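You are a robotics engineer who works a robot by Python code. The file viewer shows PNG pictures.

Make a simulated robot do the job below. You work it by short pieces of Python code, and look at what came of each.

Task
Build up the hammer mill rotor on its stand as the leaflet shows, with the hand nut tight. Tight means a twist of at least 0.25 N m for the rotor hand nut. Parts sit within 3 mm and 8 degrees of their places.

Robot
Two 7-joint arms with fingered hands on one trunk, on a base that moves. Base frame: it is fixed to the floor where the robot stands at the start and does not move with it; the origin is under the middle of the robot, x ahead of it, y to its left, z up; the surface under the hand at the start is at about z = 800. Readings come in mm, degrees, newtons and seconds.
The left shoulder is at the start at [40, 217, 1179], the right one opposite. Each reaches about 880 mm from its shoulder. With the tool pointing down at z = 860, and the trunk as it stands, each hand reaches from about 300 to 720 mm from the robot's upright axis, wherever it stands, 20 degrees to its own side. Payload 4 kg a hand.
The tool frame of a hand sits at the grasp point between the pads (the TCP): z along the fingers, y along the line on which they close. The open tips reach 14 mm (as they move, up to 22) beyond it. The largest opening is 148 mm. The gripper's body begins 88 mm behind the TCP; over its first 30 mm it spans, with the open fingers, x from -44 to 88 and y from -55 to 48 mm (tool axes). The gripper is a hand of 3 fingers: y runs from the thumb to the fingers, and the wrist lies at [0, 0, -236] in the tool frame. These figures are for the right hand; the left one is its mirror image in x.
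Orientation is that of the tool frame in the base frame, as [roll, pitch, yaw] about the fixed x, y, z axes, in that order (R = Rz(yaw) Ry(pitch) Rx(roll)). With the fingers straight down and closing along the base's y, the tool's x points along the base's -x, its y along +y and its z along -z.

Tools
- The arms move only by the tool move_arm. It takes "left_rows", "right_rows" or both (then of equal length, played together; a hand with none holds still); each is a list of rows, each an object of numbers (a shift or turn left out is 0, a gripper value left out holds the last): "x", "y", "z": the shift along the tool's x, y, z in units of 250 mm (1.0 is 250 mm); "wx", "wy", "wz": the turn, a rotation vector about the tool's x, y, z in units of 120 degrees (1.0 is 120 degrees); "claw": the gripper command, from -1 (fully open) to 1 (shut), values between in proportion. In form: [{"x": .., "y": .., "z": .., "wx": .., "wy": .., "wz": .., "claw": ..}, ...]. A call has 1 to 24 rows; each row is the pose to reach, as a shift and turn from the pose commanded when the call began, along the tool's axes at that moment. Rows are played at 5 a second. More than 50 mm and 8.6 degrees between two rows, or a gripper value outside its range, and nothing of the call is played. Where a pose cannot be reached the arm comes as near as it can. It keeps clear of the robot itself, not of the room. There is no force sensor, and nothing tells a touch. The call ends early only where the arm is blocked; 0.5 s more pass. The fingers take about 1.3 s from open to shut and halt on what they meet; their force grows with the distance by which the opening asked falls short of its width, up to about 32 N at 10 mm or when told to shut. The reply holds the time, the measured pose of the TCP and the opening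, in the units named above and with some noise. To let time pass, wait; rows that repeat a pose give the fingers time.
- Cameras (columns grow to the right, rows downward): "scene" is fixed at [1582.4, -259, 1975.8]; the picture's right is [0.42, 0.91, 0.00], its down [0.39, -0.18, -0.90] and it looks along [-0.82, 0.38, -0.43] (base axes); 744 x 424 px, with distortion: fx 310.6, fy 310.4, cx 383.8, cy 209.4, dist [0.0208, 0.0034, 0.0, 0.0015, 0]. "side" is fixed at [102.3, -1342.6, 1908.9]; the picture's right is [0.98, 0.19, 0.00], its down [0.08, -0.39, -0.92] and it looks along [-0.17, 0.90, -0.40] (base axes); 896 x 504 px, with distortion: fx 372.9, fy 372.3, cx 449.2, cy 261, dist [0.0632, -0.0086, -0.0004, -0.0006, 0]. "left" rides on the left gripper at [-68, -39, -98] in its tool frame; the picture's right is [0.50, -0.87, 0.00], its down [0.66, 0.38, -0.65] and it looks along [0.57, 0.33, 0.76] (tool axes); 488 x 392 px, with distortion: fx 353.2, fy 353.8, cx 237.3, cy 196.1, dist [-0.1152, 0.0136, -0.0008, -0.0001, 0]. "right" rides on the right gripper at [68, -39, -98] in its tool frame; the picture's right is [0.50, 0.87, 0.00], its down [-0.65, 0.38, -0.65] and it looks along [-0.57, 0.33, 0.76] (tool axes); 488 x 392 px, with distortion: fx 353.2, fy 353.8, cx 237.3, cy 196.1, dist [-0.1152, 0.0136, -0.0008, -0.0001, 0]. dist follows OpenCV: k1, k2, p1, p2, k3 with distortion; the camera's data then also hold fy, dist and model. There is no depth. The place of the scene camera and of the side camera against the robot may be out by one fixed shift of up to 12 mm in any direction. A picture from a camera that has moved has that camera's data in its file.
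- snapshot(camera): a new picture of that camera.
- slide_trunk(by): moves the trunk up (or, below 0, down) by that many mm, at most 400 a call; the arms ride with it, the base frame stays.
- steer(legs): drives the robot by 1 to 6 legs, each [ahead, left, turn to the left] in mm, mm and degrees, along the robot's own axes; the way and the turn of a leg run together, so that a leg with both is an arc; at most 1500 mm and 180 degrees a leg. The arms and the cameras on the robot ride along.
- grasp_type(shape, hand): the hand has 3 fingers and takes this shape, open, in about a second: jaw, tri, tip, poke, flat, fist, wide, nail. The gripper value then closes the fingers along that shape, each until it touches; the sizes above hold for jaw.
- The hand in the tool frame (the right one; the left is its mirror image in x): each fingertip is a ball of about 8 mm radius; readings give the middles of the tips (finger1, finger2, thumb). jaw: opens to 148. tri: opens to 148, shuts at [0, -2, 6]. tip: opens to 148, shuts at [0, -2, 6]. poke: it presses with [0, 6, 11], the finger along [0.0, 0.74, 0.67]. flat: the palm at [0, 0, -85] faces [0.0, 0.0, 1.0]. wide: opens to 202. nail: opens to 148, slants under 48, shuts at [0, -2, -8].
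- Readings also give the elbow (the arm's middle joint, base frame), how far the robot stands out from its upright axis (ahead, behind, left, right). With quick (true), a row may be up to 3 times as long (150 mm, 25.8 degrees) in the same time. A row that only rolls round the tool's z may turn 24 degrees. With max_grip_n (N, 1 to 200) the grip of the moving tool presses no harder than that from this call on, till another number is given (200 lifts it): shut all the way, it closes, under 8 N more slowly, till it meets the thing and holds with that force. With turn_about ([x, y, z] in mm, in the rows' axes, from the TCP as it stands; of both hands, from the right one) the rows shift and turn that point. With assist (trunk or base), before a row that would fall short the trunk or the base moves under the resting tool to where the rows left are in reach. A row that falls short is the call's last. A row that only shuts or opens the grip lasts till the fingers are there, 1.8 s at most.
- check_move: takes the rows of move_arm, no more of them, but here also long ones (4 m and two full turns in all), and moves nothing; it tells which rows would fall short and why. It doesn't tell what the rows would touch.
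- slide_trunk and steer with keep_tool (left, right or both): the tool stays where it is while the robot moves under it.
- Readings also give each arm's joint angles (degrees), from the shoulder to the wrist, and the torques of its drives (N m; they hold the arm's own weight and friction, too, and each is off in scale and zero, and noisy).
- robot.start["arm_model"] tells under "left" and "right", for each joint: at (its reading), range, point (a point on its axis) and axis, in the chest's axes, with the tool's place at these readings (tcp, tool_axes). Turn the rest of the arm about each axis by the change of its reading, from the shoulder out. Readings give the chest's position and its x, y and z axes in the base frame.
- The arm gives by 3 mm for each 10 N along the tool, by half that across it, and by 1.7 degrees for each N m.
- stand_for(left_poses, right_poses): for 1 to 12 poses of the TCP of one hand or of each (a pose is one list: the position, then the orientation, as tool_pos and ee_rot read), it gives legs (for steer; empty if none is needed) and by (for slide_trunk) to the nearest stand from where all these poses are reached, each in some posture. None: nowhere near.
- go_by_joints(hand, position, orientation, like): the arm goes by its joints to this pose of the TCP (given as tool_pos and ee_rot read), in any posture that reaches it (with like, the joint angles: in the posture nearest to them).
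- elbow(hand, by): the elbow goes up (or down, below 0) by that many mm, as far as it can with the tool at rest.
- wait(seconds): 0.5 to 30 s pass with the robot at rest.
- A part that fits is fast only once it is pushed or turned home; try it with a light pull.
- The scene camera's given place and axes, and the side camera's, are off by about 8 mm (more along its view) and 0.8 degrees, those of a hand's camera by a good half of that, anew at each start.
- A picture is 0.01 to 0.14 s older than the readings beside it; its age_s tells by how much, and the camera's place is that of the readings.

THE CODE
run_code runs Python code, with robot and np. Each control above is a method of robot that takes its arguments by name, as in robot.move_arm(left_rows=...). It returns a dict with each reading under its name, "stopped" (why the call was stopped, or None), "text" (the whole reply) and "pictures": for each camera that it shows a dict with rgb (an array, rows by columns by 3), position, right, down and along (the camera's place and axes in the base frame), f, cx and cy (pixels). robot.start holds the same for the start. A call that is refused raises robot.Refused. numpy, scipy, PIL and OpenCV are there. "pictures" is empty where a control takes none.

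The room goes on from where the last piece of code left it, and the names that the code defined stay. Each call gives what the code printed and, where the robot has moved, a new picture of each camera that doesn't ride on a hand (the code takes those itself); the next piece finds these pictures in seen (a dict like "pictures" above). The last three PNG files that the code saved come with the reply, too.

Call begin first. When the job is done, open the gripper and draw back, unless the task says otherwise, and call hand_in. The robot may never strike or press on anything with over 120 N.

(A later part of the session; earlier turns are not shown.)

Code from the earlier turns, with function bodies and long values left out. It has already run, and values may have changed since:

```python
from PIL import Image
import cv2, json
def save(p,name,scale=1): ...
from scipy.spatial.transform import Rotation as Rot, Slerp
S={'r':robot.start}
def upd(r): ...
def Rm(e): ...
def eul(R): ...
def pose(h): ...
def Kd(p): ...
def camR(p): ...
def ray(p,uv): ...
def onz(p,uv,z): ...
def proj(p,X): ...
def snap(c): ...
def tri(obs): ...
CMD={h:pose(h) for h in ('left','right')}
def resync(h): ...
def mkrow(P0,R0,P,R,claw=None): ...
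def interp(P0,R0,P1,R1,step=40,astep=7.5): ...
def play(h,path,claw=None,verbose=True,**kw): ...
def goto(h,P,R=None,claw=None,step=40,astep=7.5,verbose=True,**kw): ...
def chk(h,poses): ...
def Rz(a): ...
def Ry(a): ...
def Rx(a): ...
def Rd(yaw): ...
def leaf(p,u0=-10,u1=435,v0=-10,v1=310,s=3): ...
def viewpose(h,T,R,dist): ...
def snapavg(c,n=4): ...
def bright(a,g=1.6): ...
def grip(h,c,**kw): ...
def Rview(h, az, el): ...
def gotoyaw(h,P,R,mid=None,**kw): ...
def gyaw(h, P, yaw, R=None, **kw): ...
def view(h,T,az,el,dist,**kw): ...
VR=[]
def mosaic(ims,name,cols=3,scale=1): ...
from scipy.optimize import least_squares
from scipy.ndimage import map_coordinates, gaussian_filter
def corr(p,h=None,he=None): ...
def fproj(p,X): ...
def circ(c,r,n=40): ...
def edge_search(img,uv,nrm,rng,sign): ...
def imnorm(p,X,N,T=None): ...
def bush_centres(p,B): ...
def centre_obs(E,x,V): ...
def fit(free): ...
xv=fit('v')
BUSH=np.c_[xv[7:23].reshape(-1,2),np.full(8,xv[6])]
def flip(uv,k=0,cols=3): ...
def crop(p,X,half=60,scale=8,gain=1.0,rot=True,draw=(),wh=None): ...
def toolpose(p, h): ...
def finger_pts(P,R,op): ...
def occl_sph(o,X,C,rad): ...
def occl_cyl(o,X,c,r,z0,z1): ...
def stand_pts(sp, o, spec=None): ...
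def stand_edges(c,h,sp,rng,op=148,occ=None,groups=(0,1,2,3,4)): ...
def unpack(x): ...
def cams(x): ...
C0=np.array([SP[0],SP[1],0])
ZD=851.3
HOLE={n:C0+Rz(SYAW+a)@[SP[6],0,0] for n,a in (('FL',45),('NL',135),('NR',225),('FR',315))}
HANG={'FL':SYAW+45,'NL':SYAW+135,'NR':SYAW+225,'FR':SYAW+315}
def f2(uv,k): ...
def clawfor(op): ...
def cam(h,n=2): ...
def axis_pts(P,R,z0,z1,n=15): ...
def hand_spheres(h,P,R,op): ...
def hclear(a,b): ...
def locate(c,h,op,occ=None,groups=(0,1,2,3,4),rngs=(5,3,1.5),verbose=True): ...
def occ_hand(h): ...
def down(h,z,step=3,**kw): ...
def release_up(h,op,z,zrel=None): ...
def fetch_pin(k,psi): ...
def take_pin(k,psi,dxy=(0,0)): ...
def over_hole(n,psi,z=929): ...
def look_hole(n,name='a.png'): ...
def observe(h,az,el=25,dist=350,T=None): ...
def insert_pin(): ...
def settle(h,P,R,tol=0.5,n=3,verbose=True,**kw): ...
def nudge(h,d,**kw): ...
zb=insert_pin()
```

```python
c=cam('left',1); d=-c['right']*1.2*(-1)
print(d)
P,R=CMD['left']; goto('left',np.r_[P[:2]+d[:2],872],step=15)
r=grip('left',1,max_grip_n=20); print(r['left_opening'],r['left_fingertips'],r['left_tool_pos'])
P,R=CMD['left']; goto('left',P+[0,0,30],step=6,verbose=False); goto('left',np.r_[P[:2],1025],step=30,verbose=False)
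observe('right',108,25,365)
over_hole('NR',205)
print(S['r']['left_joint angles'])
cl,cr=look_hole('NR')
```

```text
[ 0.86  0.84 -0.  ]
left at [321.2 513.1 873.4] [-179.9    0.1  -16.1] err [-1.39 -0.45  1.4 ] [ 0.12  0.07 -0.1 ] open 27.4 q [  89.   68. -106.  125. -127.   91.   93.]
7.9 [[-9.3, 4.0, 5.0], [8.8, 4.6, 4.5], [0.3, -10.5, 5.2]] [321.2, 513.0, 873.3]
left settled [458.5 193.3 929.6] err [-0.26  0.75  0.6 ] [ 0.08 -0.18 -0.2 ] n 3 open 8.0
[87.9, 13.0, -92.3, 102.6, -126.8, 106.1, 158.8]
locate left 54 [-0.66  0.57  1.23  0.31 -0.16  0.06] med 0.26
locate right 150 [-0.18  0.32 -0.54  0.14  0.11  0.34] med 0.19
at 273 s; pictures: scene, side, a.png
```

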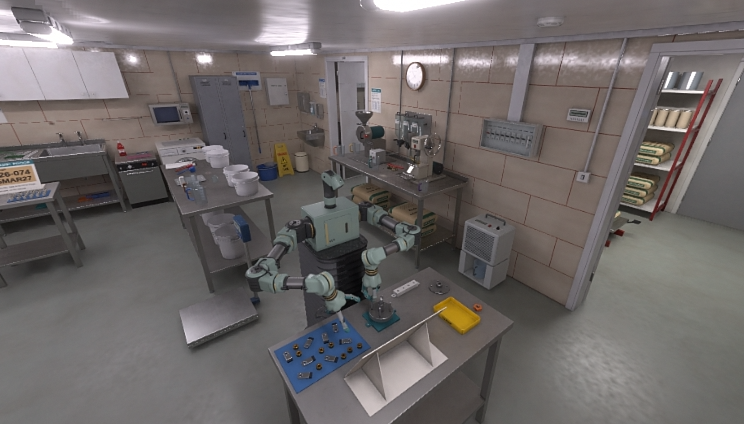

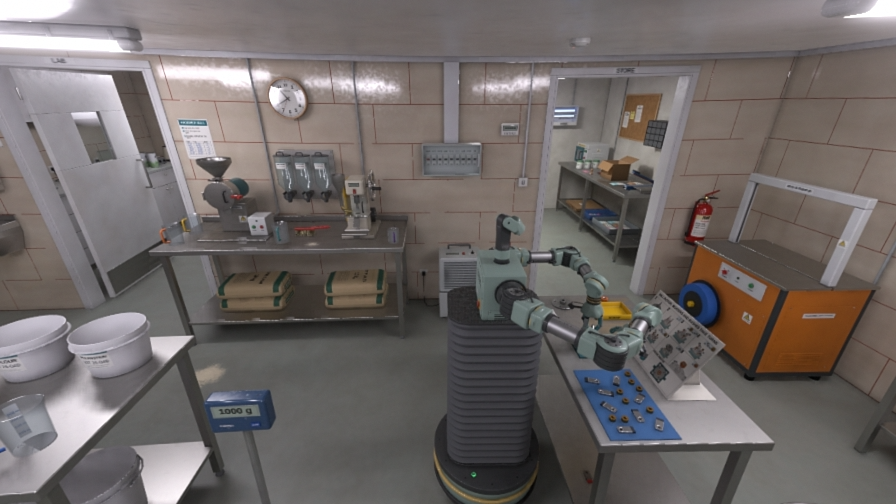

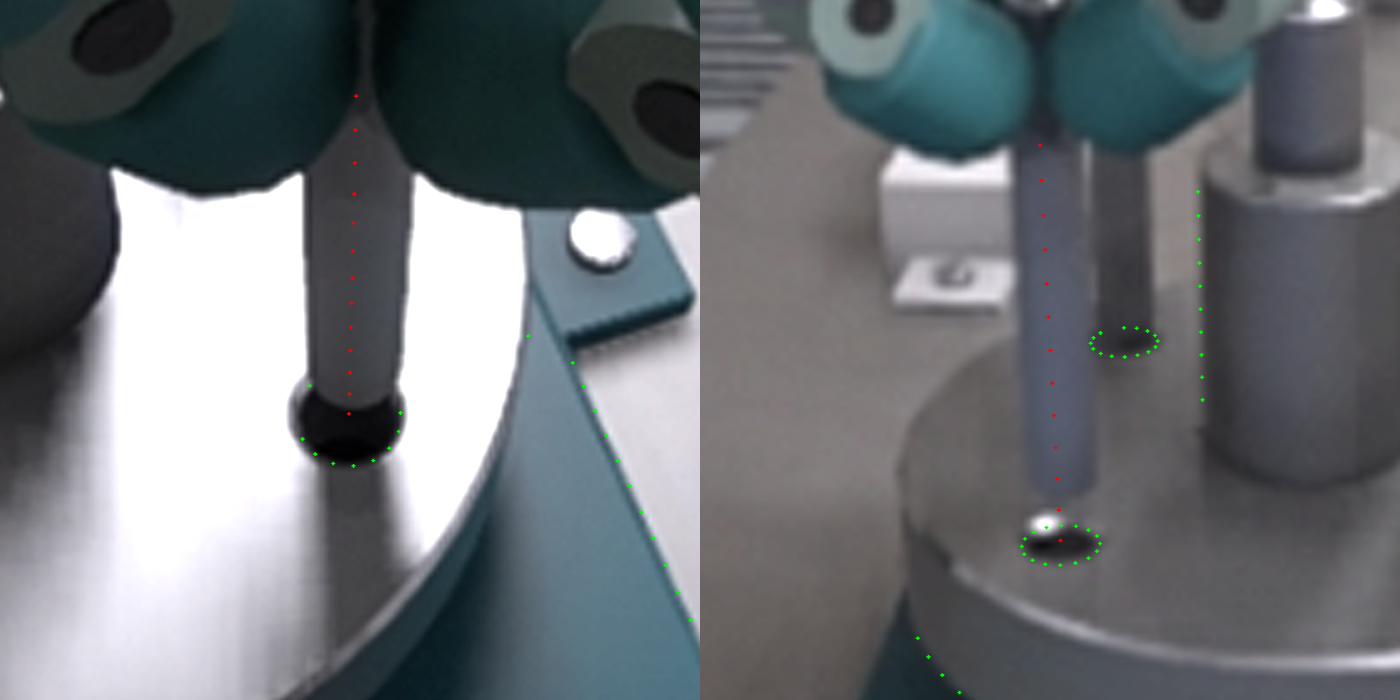

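```python
nudge('left',[-0.6,0.5,0])
zb=insert_pin()
if zb<903.5:
    release_up('left',20,1010,zb-0.7)
    gyaw('left',[420,420,1020],135,claw=-1)
    observe('left',284,25,350)
    observe('right',98,25,330)
    cr=locate(cam('right'),'right',148); cl=locate(cam('left'),'left',148)
    mosaic([crop(c,C0+[0,0,880],87.5,4,1.3,draw=[(axis_pts(HOLE[n]+[0,0,ZD],np.eye(3),0,57,4),(255,0,0)) for n in HOLE]) for c in (cl,cr)],'a.png',2)
```

```text
z 922 err [-1.46  0.85 -0.7 ] [ 0.08 -0.18 -0.2 ] tq [17.98, 1.65, 5.9, 0.14] open 8.0
z 917 err [-0.76 -0.15 -0.5 ] [ 0.08 -0.18 -0.2 ] tq [17.89, 0.46, 5.9, 0.11] open 8.0
z 912 err [-0.76  2.05 -1.2 ] [ 0.08 -0.18 -0.2 ] tq [18.13, 0.41, 5.88, -0.06] open 8.0
z 906 err [ 0.44  0.55 -0.8 ] [ 0.08 -0.18 -0.2 ] tq [17.88, 1.06, 5.8, -0.25] open 8.0
z 902 err [0.44 0.45 0.  ] [ 0.08 -0.18 -0.2 ] tq [17.73, 1.44, 5.65, 0.3] open 8.1
z 900 err [0.04 0.45 1.9 ] [-0.1  -0.49 -0.1 ] tq [16.15, 1.4, 4.65, 0.33] open 8.1
z 898 err [0.34 1.25 3.5 ] [-0.06 -0.58 -0.1 ] tq [14.13, 0.92, 3.24, 0.18] open 8.4
bottom 901.5
z 900.8 err [0.14 1.35 1.  ] [-0.1  -0.49 -0.1 ] tq [16.87, 1.22, 4.73, 0.56] open 8.4
left at [ 420.3  422.6 1018.2] [-179.9   -0.2  -45.3] err [ 0.3  2.6 -1.8] [-0.07 -0.21 -0.3 ] open 147.3 q [ 107.   47. -101.  113. -112.  104.   65.]
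locate right 145 [ 0.41  0.1  -0.67  0.17  0.03  0.15] med 0.22
locate left 130 [-0.44  0.08  0.45  0.04  0.01 -0.06] med 0.26
at 287 s; pictures: scene, side, a.png
```

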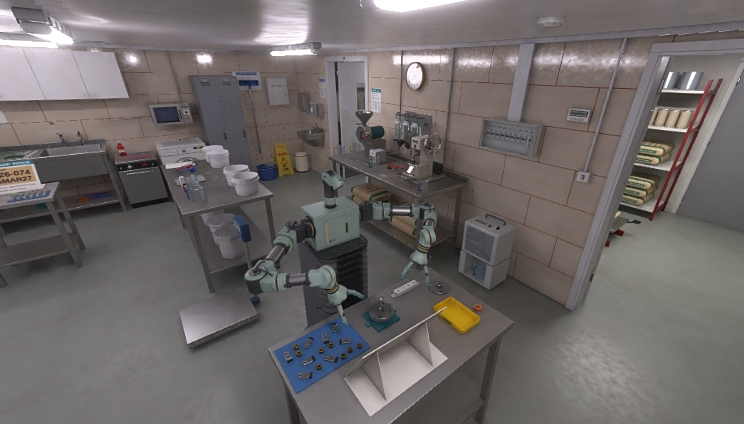

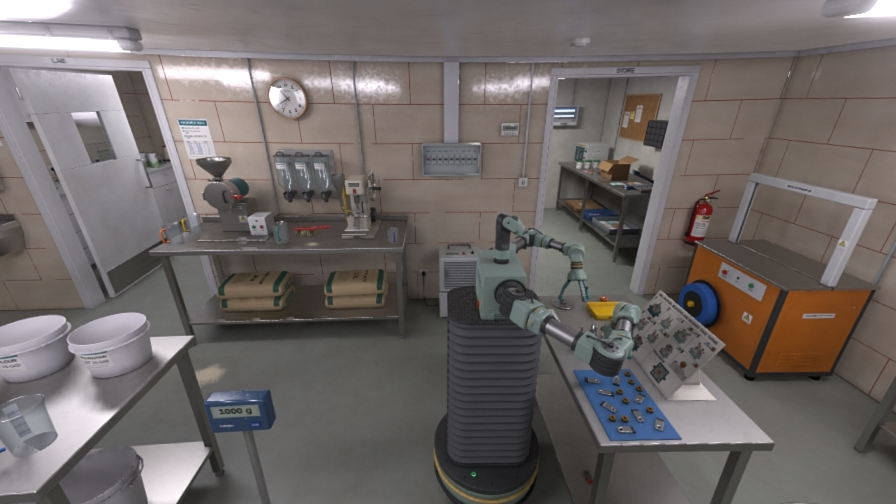

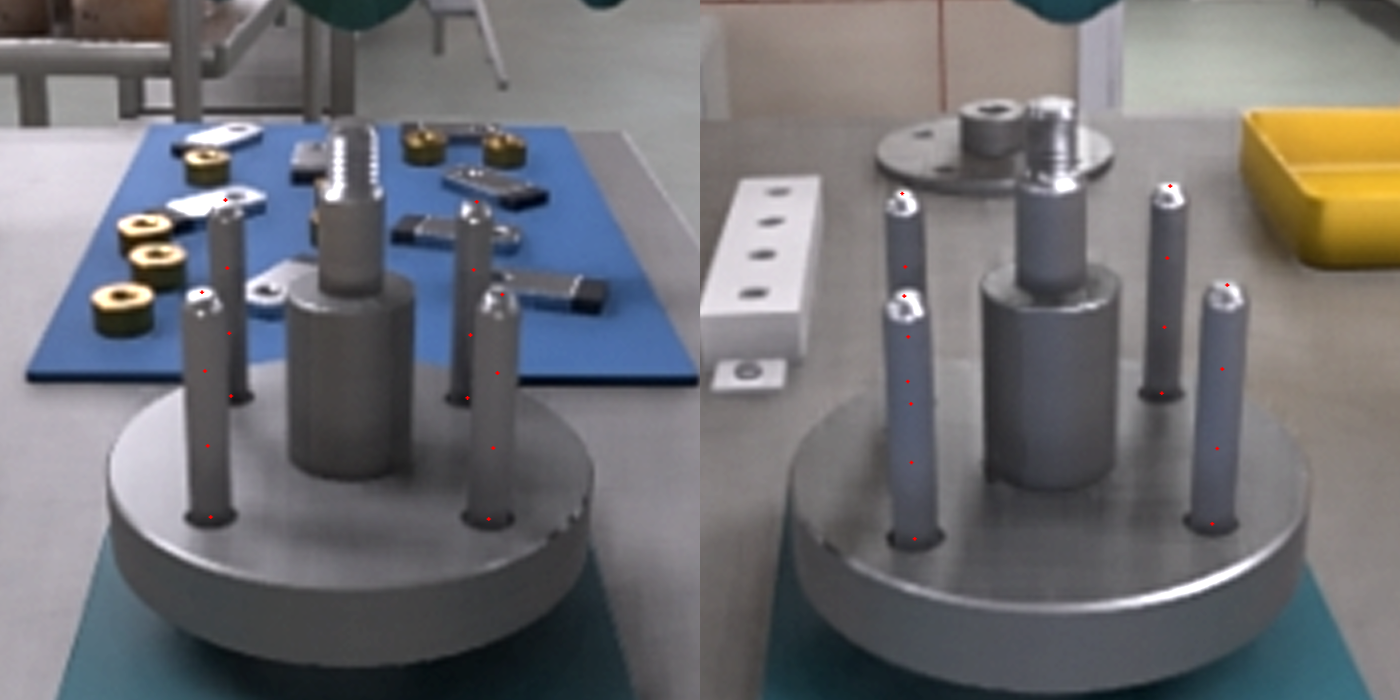

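```python
P0,R0=CMD['right']; rows=[]
for d in [(0,0,0),(3,0,0),(0,0,0),(0,3,0),(0,0,0),(0,0,3),(0,0,0),(0.5,0,0),(1,0,0),(1.5,0,0),(0,0,0)]:
    play('right',[(P0+d,R0)],verbose=False); upd(robot.wait(seconds=0.5)) 
    c=cam('right',1); cc=locate(c,'right',148,verbose=False)
    # where a point 330 mm along the view axis is, by reading and by sight
    a=c['position']+c['along']*330; b=cc['position']+cc['along']*330
    rows.append(np.r_[d,pose('right')[0]-P0,a,b])
rows=np.array(rows); rows[:,6:9]-=rows[0,9:12]; rows[:,9:12]-=rows[0,9:12].copy(); print(rows)
CV=[corr(corr(p,he=xv[:6]),he=xv[27+6*i:33+6*i]) for i,p in enumerate(VR)]
def ortho(c,x0,x1,y0,y1,z,s=3):
    # picture: up = +x, left = +y
    yy,xx=np.meshgrid(np.arange(y1,y0,-1/s),np.arange(x1,x0,-1/s))
    uv=fproj(c,np.c_[xx.ravel(),yy.ravel(),np.full(xx.size,z)]).reshape(*xx.shape,2).astype(np.float32)
    return cv2.remap(c['rgb'],uv[...,0],uv[...,1],cv2.INTER_CUBIC)
A=np.stack([ortho(c,400,720,-310,110,812) for c in CV]).astype(float); A[A.sum(-1)==0]=np.nan
Image.fromarray(np.nan_to_num(np.nanmedian(A,0)).astype(np.uint8)).save('a.png')
```

```text
[[ 0.    0.    0.    0.89  0.2  -0.98 -1.19 -0.37  0.88  0.    0.    0.  ]
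 [ 3.    0.    0.    3.49  1.1  -1.18  3.38  0.9   1.6   2.8   0.39  0.29]
 [ 0.    0.    0.   -0.41  0.2  -0.58 -1.54  1.05  0.48 -0.44  0.45  0.78]
 [ 0.    3.    0.    1.49  1.3  -0.28 -0.16  1.24  1.67  0.15  2.29  0.47]
 [ 0.    0.    0.    1.29 -1.1   0.22  1.59  0.05  2.17  0.23 -0.26  0.88]
 [ 0.    0.    3.    0.09  1.    3.12 -0.32  0.64  6.08 -0.28 -0.31  4.15]
 [ 0.    0.    0.   -0.11  0.3  -0.28 -1.75  0.35  1.54 -0.53 -0.35  0.78]
 [ 0.5   0.    0.   -0.21 -0.   -0.48  1.15  0.12  0.29  0.19 -0.94  0.61]
 [ 1.    0.    0.    0.99 -1.1   0.12  1.41 -1.26  1.9   0.86 -1.29  1.24]
 [ 1.5   0.    0.    1.69 -0.6  -0.58  1.62 -1.69  0.95  1.74 -0.89  0.97]
 [ 0.    0.    0.    0.59 -1.9  -1.58  0.05 -2.13  1.08 -0.08 -2.21  0.07]]
at 300 s; pictures: scene, side, a.png
```

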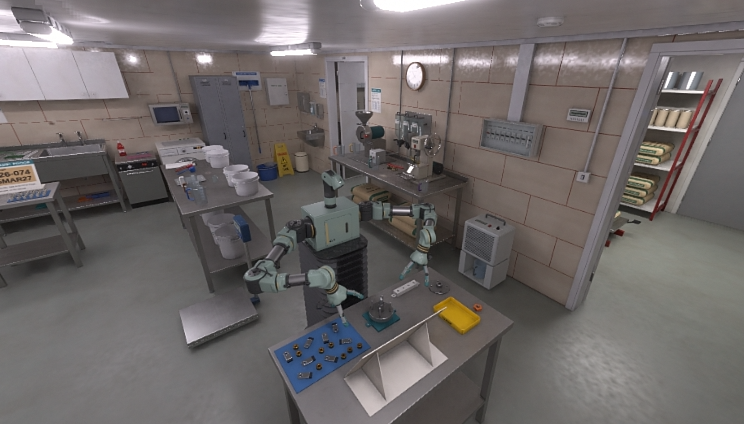

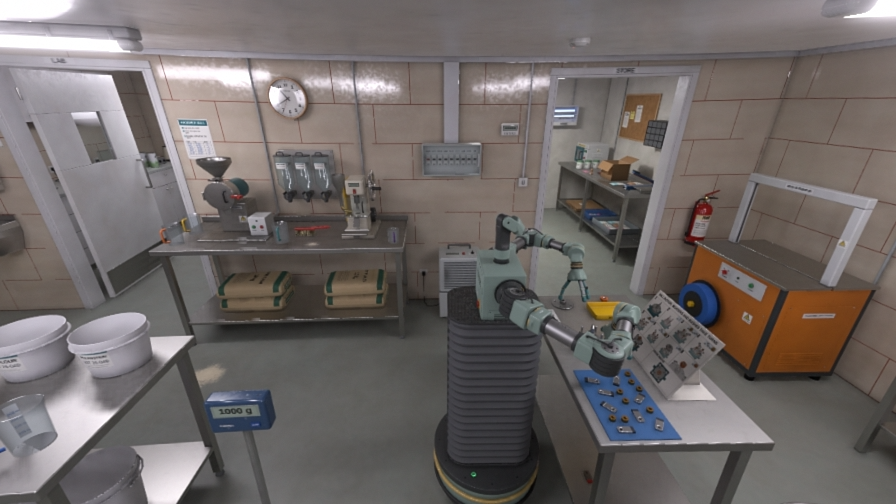

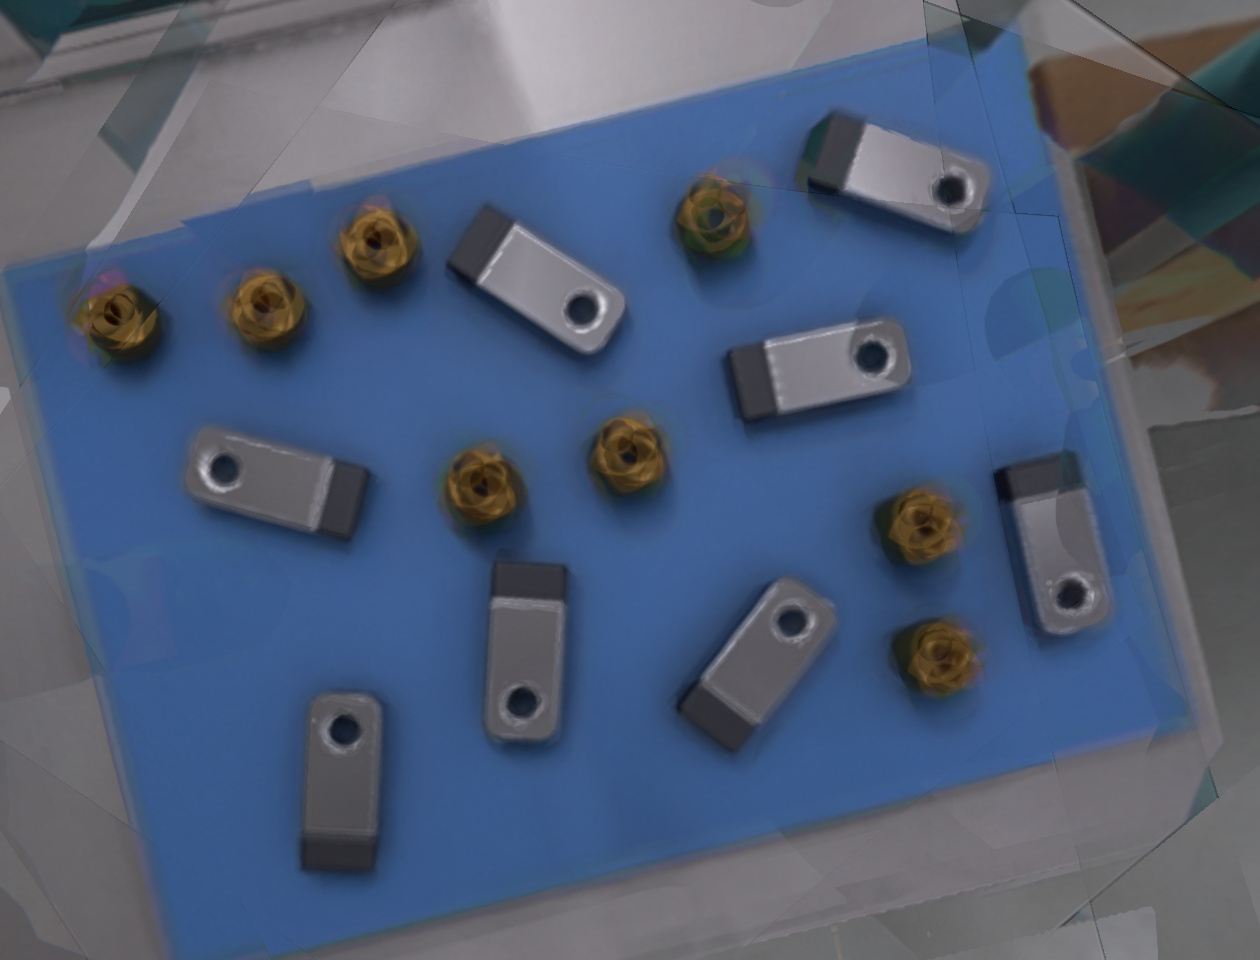

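```python
BE=[]
for hpx,tpx in [((224,468),(360,505)),((581,309),(467,236)),((949,189),(820,148)),((872,356),(737,385)),((1071,594),(1038,460)),((791,622),(708,730)),((522,702),(531,562)),((344,729),(338,870))]:
    hh=np.array([720-hpx[1]/3,110-hpx[0]/3]); tt=np.array([720-tpx[1]/3,110-tpx[0]/3]); d=tt-hh
    BE.append([*hh,np.degrees(np.arctan2(d[1],d[0]))])
BE=np.array(BE)
def beater_edges(b,dim,o):
    W,L0_,L1,zt,zb=dim; Q=Rz(b[2]); c=np.array([b[0],b[1],0]); X=[];N=[]
    for n,pts in (([0,1,0],[(x,W/2) for x in np.linspace(-4,33,12)]),([0,-1,0],[(x,-W/2) for x in np.linspace(-4,33,12)]),([1,0,0],[(L1,y) for y in np.linspace(-9,9,6)]),([-1,0,0],[(-L0_,y) for y in np.linspace(-5,5,5)])):
        n=Q@n
        for q in pts:
            x=c+Q@[q[0],q[1],0]; x[2]=zb if (o-x)[:2]@n[:2]>0 else zt; X.append(x); N.append(n)
    return np.array(X),np.array(N)
x=np.r_[26,13,47,812,804,BE.ravel()]
for rng in (3,2):
    E=[]
    for i,c in enumerate(CV):
        a=c['rgb'].astype(float); img=gaussian_filter(a[...,2]-a[...,0],0.5)
        for j in range(8):
            X,N=beater_edges(x[5+3*j:8+3*j],x[:5],c['position']); uv,n=imnorm(c,X,N); e,g=edge_search(img,uv,n,rng,1)
            ok=(g>8)&~occl_sph(c['position'],X,finger_pts(*toolpose(c,'right'),148),13)
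            if ok.sum()>8: E.append((i,j,ok,e,n))
    def res(x): return np.concatenate([np.sum((fproj(CV[i],beater_edges(x[5+3*j:8+3*j],x[:5],CV[i]['position'])[0])-e)*n,1)[ok] for i,j,ok,e,n in E])
    s=least_squares(res,x,loss='soft_l1',f_scale=0.3,max_nfev=8); x=s.x
print(x[:5],np.median(np.abs(s.fun))); print(np.c_[x[5:].reshape(-1,3),BE]); BE=x[5:].reshape(-1,3).copy()
gyaw('right',[500,60,1000],102,verbose=False)
observe('left',282,8,285,T=[500,60,1015])
ims=[]; PH={}
for sh,op in (('tri',40),('nail',40),('nail',26)):
    upd(robot.grasp_type(shape=sh,hand='right')); r=grip('right',clawfor(op)); print(r['right_opening'],r['right_fingertips'])
    c=cam('left'); PH[sh,op]=(c,pose('right')); ims.append(c)
def side_ortho(c,P,R,s=5):
    yy,zz=np.meshgrid(np.arange(-80,10,1/s),np.arange(-100,25,1/s))
    X=P+yy.reshape(-1,1)*R[:,1]+zz.reshape(-1,1)*R[:,2]; uv=fproj(c,X).reshape(*yy.shape,2).astype(np.float32)
    a=bright(cv2.remap(c['rgb'],uv[...,0],uv[...,1],cv2.INTER_CUBIC),1.3).copy()
    for y in range(-80,10,10):
        for z in range(-100,25,10): cv2.circle(a,((y+80)*s,(z+100)*s),3 if (y==0 or z==0) else 1,(255,0,0),-1)
    return a
mosaic([side_ortho(PH[k][0],*PH[k][1]) for k in PH],'a.png',3)
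```

```text
[ 24.22  22.99  35.44 814.1  807.14] 0.2293042611027616
[[ 560.85   24.22 -105.26  564.     35.33 -105.22]
 [ 622.35  -74.66   56.17  617.    -83.67   57.37]
 [ 659.37 -195.74   71.58  657.   -206.33   72.37]
 [ 598.6  -169.36  102.18  601.33 -180.67  102.12]
 [ 532.31 -243.12   12.53  522.   -247.     13.83]
 [ 504.34 -146.62  142.46  512.67 -153.67  142.46]
 [ 496.69  -64.5    -3.48  486.    -64.     -3.68]
 [ 466.14   -4.48  177.19  477.     -4.67  177.56]]
37.4 [[20.9, 12.6, 5.0], [-21.2, 12.5, 5.1], [-0.9, -25.9, 4.5]]
38.5 [[24.3, 12.7, -8.4], [-23.4, 13.5, -8.3], [0.0, -27.5, -7.9]]
25.1 [[18.2, 10.1, -7.6], [-17.6, 10.4, -8.0], [-0.2, -20.4, -8.0]]
at 315 s; pictures: scene, side, a.png
```

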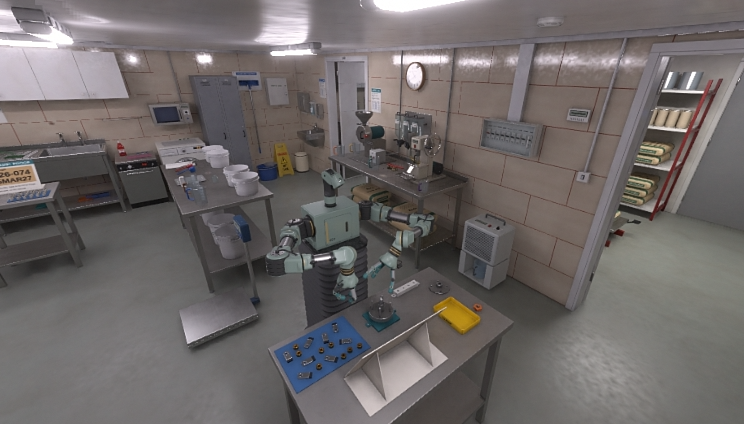

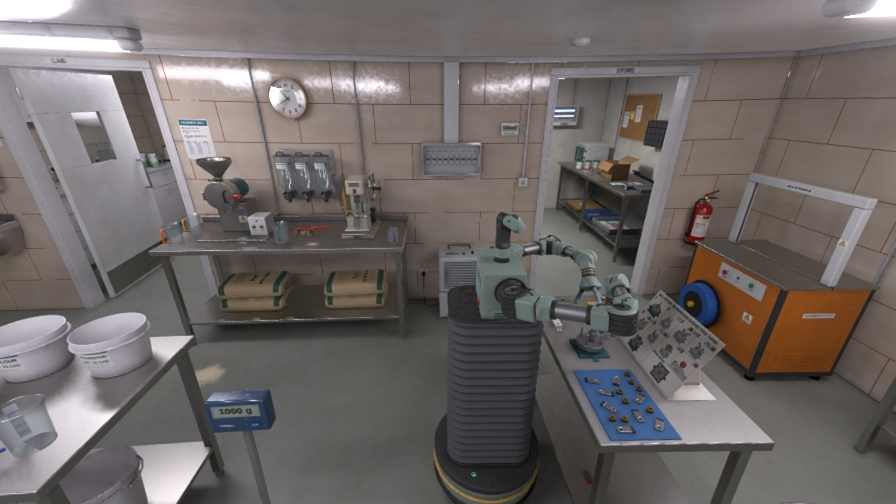

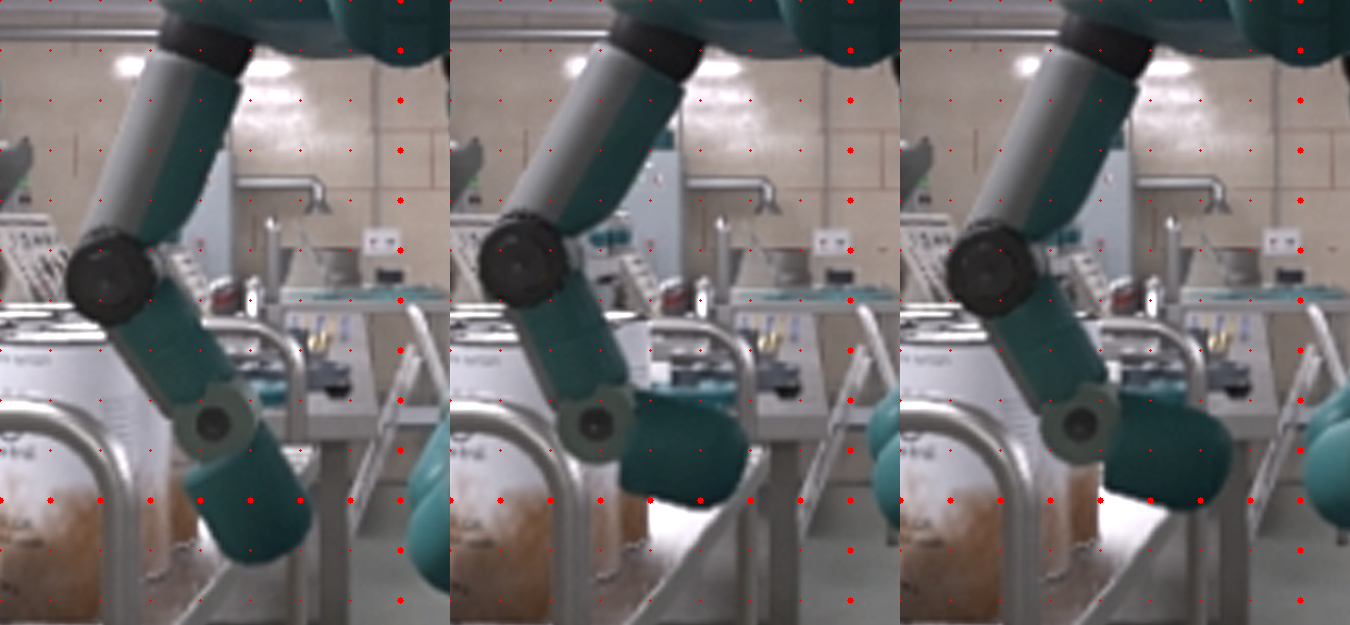

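```python
for b in BE: b[:2]-=(Rz(b[2])@[22.99-12.2,0,0])[:2]
print(BE)
def finger_poly(op):
    rt=8+op/2; a=np.radians(np.interp(rt,[5,13,19,27,45,82],[55,48,38,28,12,-15]))
    tip=np.array([rt,5.5]); dj=tip+23*np.array([np.sin(a),-np.cos(a)]); b=np.array([41,-92.]); d=dj-b; L=min(np.linalg.norm(d),85.9); u=d/np.linalg.norm(d)
    xx=(L*L+50**2-36**2)/(2*L); hh=np.sqrt(max(50**2-xx*xx,0)); mid=b+u*xx+np.array([u[1],-u[0]])*hh
    return np.array([b,mid,dj,tip])
print(finger_poly(38))
def finger_pts(P,R,op):
    poly=finger_poly(op); out=[]
    for a in (30,150,270):
        for i in range(3):
            for s in np.linspace(0,1,7):
                r,z=poly[i]*(1-s)+poly[i+1]*s; out.append([r*np.cos(np.radians(a)),r*np.sin(np.radians(a)),z])
    return P+np.array(out)@R.T
def d_cyl(X,c,r,z0,z1):
    dr=np.linalg.norm(X[:,:2]-np.array(c)[:2],axis=1)-r; dz=np.maximum(z0-X[:,2],X[:,2]-z1)
    return np.where((dr>0)|(dz>0),np.hypot(np.maximum(dr,0),np.maximum(dz,0)),np.maximum(dr,dz))
def d_beater(X,b,z0,z1):
    L=(X-[b[0],b[1],0])@Rz(b[2]); d=np.c_[np.maximum(-13-L[:,0],L[:,0]-47),np.abs(L[:,1])-13,np.maximum(z0-L[:,2],L[:,2]-z1)]
    return np.linalg.norm(np.maximum(d,0),axis=1)+np.minimum(d.max(1),0)
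ZM=804.0
MAT={('be',i):BE[i] for i in range(8)}; MAT.update({('bu',i):BUSH[i] for i in range(8)})
def mat_clear(key,P,psi,op):
    X=finger_pts(np.array(P,float),Rd(psi),op); out=[]
    for k,v in MAT.items():
        if k==key: continue
        out.append(((d_beater(X,v,ZM,ZM+8) if k[0]=='be' else d_cyl(X,v,13,ZM,ZM+15)).min()-10.5,k))
    return min(out)
XC=20; YC=7
def beater_grasp(b,mode):
    s=1 if mode=='A' else -1
    return np.array([b[0],b[1],0])+Rz(b[2])@[XC,s*YC,0], (b[2]+(0 if s==1 else 180)+30)%360-30
for i in range(8):
    o=[]
    for m in 'AB':
        P,psi=beater_grasp(BE[i],m); P[2]=ZM+13.5; c,k=mat_clear(('be',i),P,psi,52); o.append((m,round(psi),round(c,1),k))
    print(i,o)
for i in range(8):
    print('bush',i,[(psi,round(mat_clear(('bu',i),np.r_[BUSH[i][:2],ZM+15],psi,38)[0])) for psi in range(0,120,15)])
ROT={n:[] for n in HOLE}
TH={'be':8.0,'bu':15.0}
def rotor_clear(n,P,psi,op,h='right'):
    sp_=hand_spheres(h,np.array(P,float),Rd(psi),op); X=sp_[:,:3]; rad=sp_[:,3]; out=[]
    out.append(((np.minimum(np.minimum(d_cyl(X,C0,16,ZD,898),d_cyl(X,C0,8,ZD,922)),d_cyl(X,C0,6,ZD,938))-rad).min().round(1),'shaft'))
    for m in HOLE:
        if m!=n:
            out.append(((d_cyl(X,HOLE[m],4.8,ZD,ZD+57)-rad).min().round(1),'pin'+m)); z=ZD
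            for k in ROT[m]:
                out.append((((d_cyl(X,HOLE[m],13,z,z+15) if k=='bu' else d_beater(X,[*HOLE[m][:2],HANG[m]],z,z+8))-rad).min().round(1),k+m)); z+=TH[k]
    return sorted(out)[:3]
for n,m in (('NL','A'),('FR','B')):
    P,psi=beater_grasp([*HOLE[n][:2],HANG[n]],m); P[2]=ZD+14
    print(n,psi,rotor_clear(n,P,psi,40),rotor_clear(n,P,psi,48))
for n in ('FL',):
    for psi in range(0,120,10): print(n,psi,rotor_clear(n,HOLE[n]+[0,0,ZD+15],psi,26),rotor_clear(n,HOLE[n]+[0,0,ZD+15],psi,33))
```

```text
[[ 563.69   34.63 -105.26]
 [ 616.34  -83.62   56.17]
 [ 655.96 -205.98   71.58]
 [ 600.87 -179.9   102.18]
 [ 521.78 -245.46   12.53]
 [ 512.9  -153.2   142.46]
 [ 485.92  -63.84   -3.48]
 [ 476.91   -5.01  177.19]]
[[ 41.   -92.  ]
 [ 57.64 -44.85]
 [ 37.8  -14.81]
 [ 27.     5.5 ]]
0 [('A', 255, np.float64(8.1), ('bu', 6)), ('B', 75, np.float64(8.1), ('bu', 6))]
1 [('A', 56, np.float64(-6.6), ('bu', 5)), ('B', 236, np.float64(1.1), ('bu', 2))]
2 [('A', 72, np.float64(-2.3), ('bu', 2)), ('B', 252, np.float64(10.6), ('be', 3))]
3 [('A', 102, np.float64(9.9), ('bu', 2)), ('B', 282, np.float64(8.6), ('bu', 2))]
4 [('A', 13, np.float64(-1.0), ('bu', 1)), ('B', 193, np.float64(-3.6), ('bu', 0))]
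5 [('A', 142, np.float64(-2.7), ('bu', 1)), ('B', 322, np.float64(14.9), ('be', 6))]
6 [('A', -3, np.float64(-3.1), ('bu', 4)), ('B', 177, np.float64(8.1), ('bu', 3))]
7 [('A', 177, np.float64(10.4), ('be', 6)), ('B', -3, np.float64(14.9), ('be', 6))]
bush 0 [(0, -5), (15, -6), (30, -9), (45, -9), (60, -4), (75, 3), (90, 1), (105, -3)]
bush 1 [(0, -4), (15, -3), (30, -4), (45, -3), (60, 0), (75, -4), (90, -9), (105, -9)]
bush 2 [(0, 2), (15, -4), (30, -3), (45, 2), (60, 6), (75, 5), (90, 1), (105, -1)]
bush 3 [(0, -4), (15, 1), (30, 2), (45, 3), (60, -3), (75, -5), (90, -1), (105, -4)]
bush 4 [(0, -3), (15, -5), (30, -7), (45, -9), (60, -9), (75, -4), (90, 1), (105, 3)]
bush 5 [(0, -9), (15, -7), (30, -1), (45, 5), (60, -2), (75, -9), (90, -10), (105, -9)]
bush 6 [(0, -2), (15, -9), (30, -10), (45, -8), (60, -5), (75, -4), (90, 1), (105, 6)]
bush 7 [(0, -5), (15, -4), (30, 1), (45, 9), (60, 4), (75, 4), (90, 5), (105, -1)]
NL 149.04049428807195 [(np.float64(4.6), 'pinNR'), (np.float64(13.6), 'shaft'), (np.float64(41.6), 'pinFL')] [(np.float64(2.6), 'pinNR'), (np.float64(13.5), 'shaft'), (np.float64(41.6), 'pinFL')]
FR 149.04049428807195 [(np.float64(4.6), 'pinNR'), (np.float64(13.6), 'shaft'), (np.float64(46.8), 'pinFL')] [(np.float64(2.6), 'pinNR'), (np.float64(13.5), 'shaft'), (np.float64(46.8), 'pinFL')]
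FL 0 [(np.float64(-2.5), 'shaft'), (np.float64(4.3), 'pinFR'), (np.float64(31.0), 'pinNL')] [(np.float64(-2.5), 'shaft'), (np.float64(3.2), 'pinFR'), (np.float64(31.0), 'pinNL')]
FL 10 [(np.float64(-2.5), 'shaft'), (np.float64(-1.7), 'pinFR'), (np.float64(22.2), 'pinNL')] [(np.float64(-3.6), 'pinFR'), (np.float64(-2.5), 'shaft'), (np.float64(22.1), 'pinNL')]
FL 20 [(np.float64(-2.5), 'shaft'), (np.float64(-0.9), 'pinFR'), (np.float64(12.9), 'pinNL')] [(np.float64(-2.7), 'pinFR'), (np.float64(-2.5), 'shaft'), (np.float64(12.5), 'pinNL')]
FL 30 [(np.float64(-2.5), 'shaft'), (np.float64(4.3), 'pinNL'), (np.float64(5.9), 'pinFR')] [(np.float64(-2.5), 'shaft'), (np.float64(3.2), 'pinNL'), (np.float64(4.9), 'pinFR')]
FL 40 [(np.float64(-2.5), 'shaft'), (np.float64(-1.7), 'pinNL'), (np.float64(14.7), 'pinFR')] [(np.float64(-3.6), 'pinNL'), (np.float64(-2.5), 'shaft'), (np.float64(14.3), 'pinFR')]
FL 50 [(np.float64(-2.5), 'shaft'), (np.float64(-0.9), 'pinNL'), (np.float64(23.9), 'pinFR')] [(np.float64(-2.7), 'pinNL'), (np.float64(-2.5), 'shaft'), (np.float64(23.9), 'pinFR')]
FL 60 [(np.float64(-3.4), 'shaft'), (np.float64(5.9), 'pinNL'), (np.float64(32.6), 'pinFR')] [(np.float64(-3.3), 'shaft'), (np.float64(4.9), 'pinNL'), (np.float64(32.6), 'pinFR')]
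FL 70 [(np.float64(-10.8), 'shaft'), (np.float64(14.7), 'pinNL'), (np.float64(31.2), 'pinNR')] [(np.float64(-10.8), 'shaft'), (np.float64(14.3), 'pinNL'), (np.float64(29.5), 'pinNR')]
FL 80 [(np.float64(-17.0), 'shaft'), (np.float64(23.9), 'pinNL'), (np.float64(26.4), 'pinNR')] [(np.float64(-17.5), 'shaft'), (np.float64(23.9), 'pinNL'), (np.float64(24.1), 'pinNR')]
FL 90 [(np.float64(-18.3), 'shaft'), (np.float64(24.8), 'pinNR'), (np.float64(31.0), 'pinFR')] [(np.float64(-19.0), 'shaft'), (np.float64(22.5), 'pinNR'), (np.float64(31.0), 'pinFR')]
FL 100 [(np.float64(-15.8), 'shaft'), (np.float64(22.2), 'pinFR'), (np.float64(27.1), 'pinNR')] [(np.float64(-16.7), 'shaft'), (np.float64(22.1), 'pinFR'), (np.float64(24.9), 'pinNR')]
FL 110 [(np.float64(-9.3), 'shaft'), (np.float64(12.9), 'pinFR'), (np.float64(32.4), 'pinNR')] [(np.float64(-9.3), 'shaft'), (np.float64(12.5), 'pinFR'), (np.float64(30.8), 'pinNR')]
at 315 s; pictures: none, as the robot has not moved
```

```python
def cam(h,n=2):
    p=snapavg(h,n); c=corr(p,h); c['tool']=toolpose(p,h); c['op']=S['r'][h+'_opening']; c['h']=h; return c
def hand_spheres(h,P,R,op):
    sx=1 if h=='right' else -1
    F=finger_pts(P,R,op); ring=[[r*np.cos(a),r*np.sin(a),-95,10] for r in (0,15,30,42) for a in np.arange(12)*np.pi/6]
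    B=np.array(ring+[[0,0,-150,45],[0,0,-195,45],[0,0,-240,55],[sx*76,-44,-112,24.]])
    return np.vstack([np.c_[F,np.full(len(F),10)],np.c_[P+B[:,:3]@R.T,B[:,3]]])
def occ_hand(h):
    P,R=pose(h); F=finger_pts(P,R,S['r'][h+'_opening'])
    return lambda o,X: occl_sph(o,X,F,14)
BDIM=[24.2,12.2,46.2,814.0,807.1]
def beater_outline(b,z,n=1):
    Q=Rz(b[2]); pts=[(x,s*12.7) for s in (1,-1) for x in np.linspace(-7,46.7,14)]+[(x,y) for x in (-12.7,46.7) for y in np.linspace(-7,7,5)]+[(5.5*np.cos(a),5.5*np.sin(a)) for a in np.arange(12)*np.pi/6]
    return np.array([b[0],b[1],z])+np.c_[np.array(pts),np.zeros(len(pts))]@Q.T
def fit_beater_mat(c,b0):
    x=np.array(b0,float); a=c['rgb'].astype(float); img=gaussian_filter(a[...,2]-a[...,0],0.7); o=c['position']
    for rng in (8,4,2.5):
        X,N=beater_edges(x,BDIM,o); uv,n=imnorm(c,X,N); e,g=edge_search(img,uv,n,rng,1)
        ok=(g>4)&~occl_sph(o,X,finger_pts(*c['tool'],c['op']),14)
        s=least_squares(lambda x:np.r_[np.sum((fproj(c,beater_edges(x,BDIM,o)[0])-e)*n,1)[ok],(x-b0)*0.1],x,loss='soft_l1',f_scale=0.5); x=s.x
    print('beater fit',ok.sum(),x-b0,'med',np.median(np.abs(s.fun)).round(2)); return x
upd(robot.grasp_type(shape='tri',hand='right'))
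observe('left',284,25,350)
def hover_beater(i,mode,op=54):
    P,psi=beater_grasp(BE[i],mode)
    Pc=CMD['right'][0]
    gyaw('right',[P[0],P[1],min(Pc[2],960)],psi,claw=clawfor(op),verbose=False)
    P[2]=848; goto('right',P,step=30); upd(robot.wait(seconds=0.5))
    c=cam('right'); b=fit_beater_mat(c,BE[i]); G,psi2=beater_grasp(b,mode); Pt,Rt=c['tool']
    d=G-Pt; d[2]=0; dpsi=(psi2-(eul(Rt)[2]+180)+180)%360-180
    print('shift',d,'turn',dpsi)
    return c,b,d,dpsi
c,b,d,dpsi=hover_beater(7,'A')
Image.fromarray(crop(c,c['tool'][0]-[0,0,25],150,4,1.3,draw=[(beater_outline(b,812.5),(255,0,0))])).save('a.png')
```

```text
right at [458.  -13.6 845.6] [179.3   0.1  -3.2] err [ 1.4  -2.58 -2.4 ] [-0.69  0.14 -0.39] open 53.3 q [  88.   46. -112.  122. -129.   86.  -21.]
beater fit 0 [0. 0. 0.] med 0.0
shift [-1.05  4.47  0.  ] turn 0.48898599707453627
at 323 s; pictures: scene, side, a.png
```

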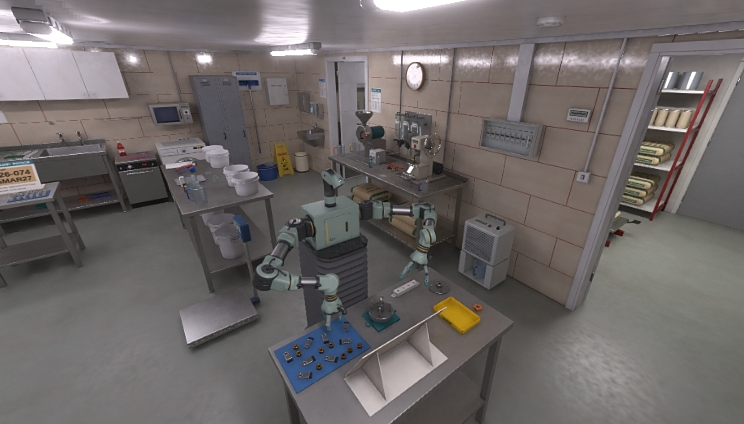

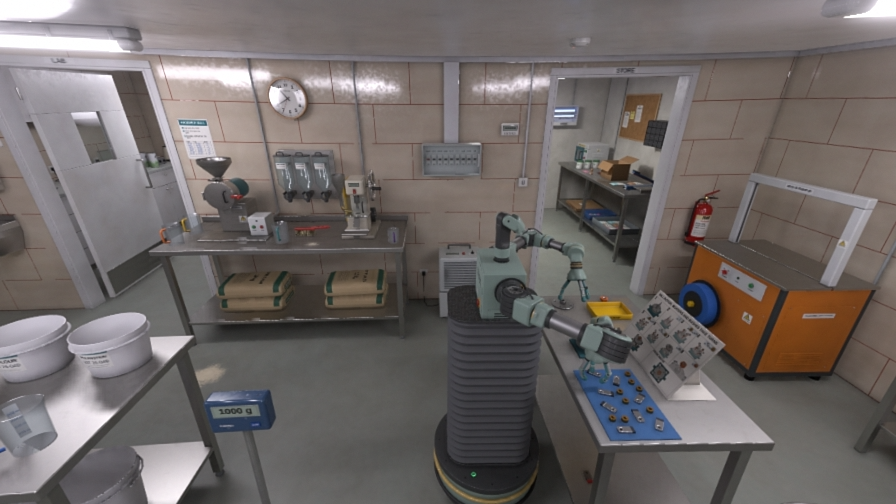

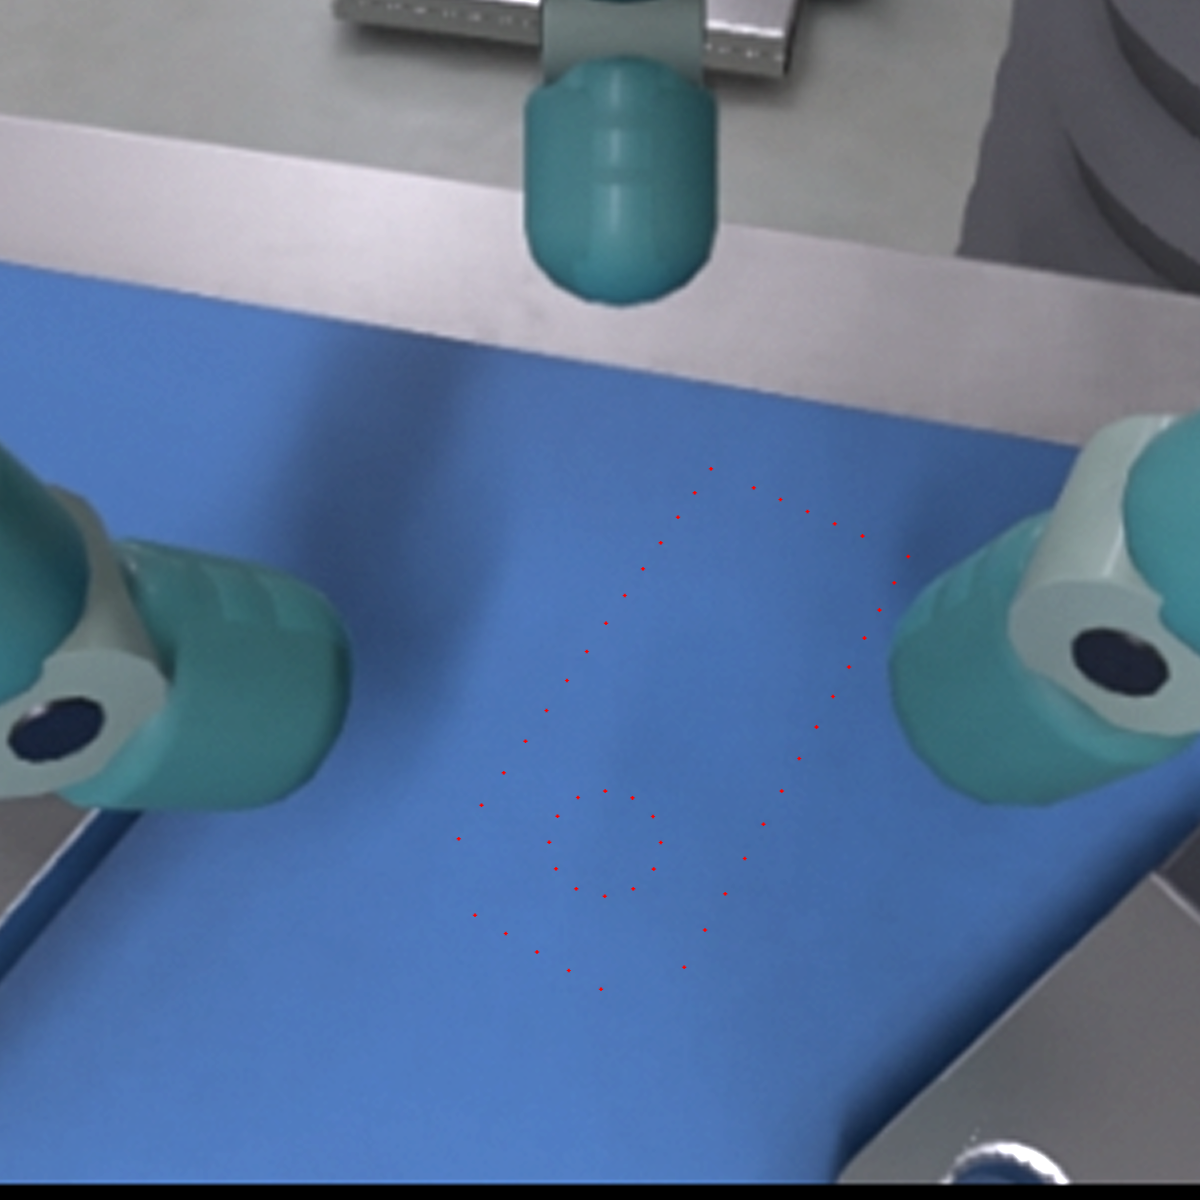

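```python
c_low=c
goto('right',[490,-20,960],claw=-1)
c2=cam('right')
dr=[(beater_outline(b,812.5),(255,0,0)) for b in BE]
mosaic([crop(c_low,[244,196],wh=(244,196),scale=1.5,draw=dr),crop(c2,[244,196],wh=(244,196),scale=1.5,draw=dr),crop(CV[2],[244,196],wh=(244,196),scale=1.5,draw=dr),crop(CV[5],[244,196],wh=(244,196),scale=1.5,draw=dr)],'a.png',2)
```

```text
right at [490.9 -19.2 958.9] [179.4   0.   -3.2] err [ 0.9  0.8 -1.1] [-0.6   0.03 -0.39] open 148.2 q [ 103.   48. -109.  120. -115.   93.  -32.]
at 324 s; pictures: scene, side, a.png
```

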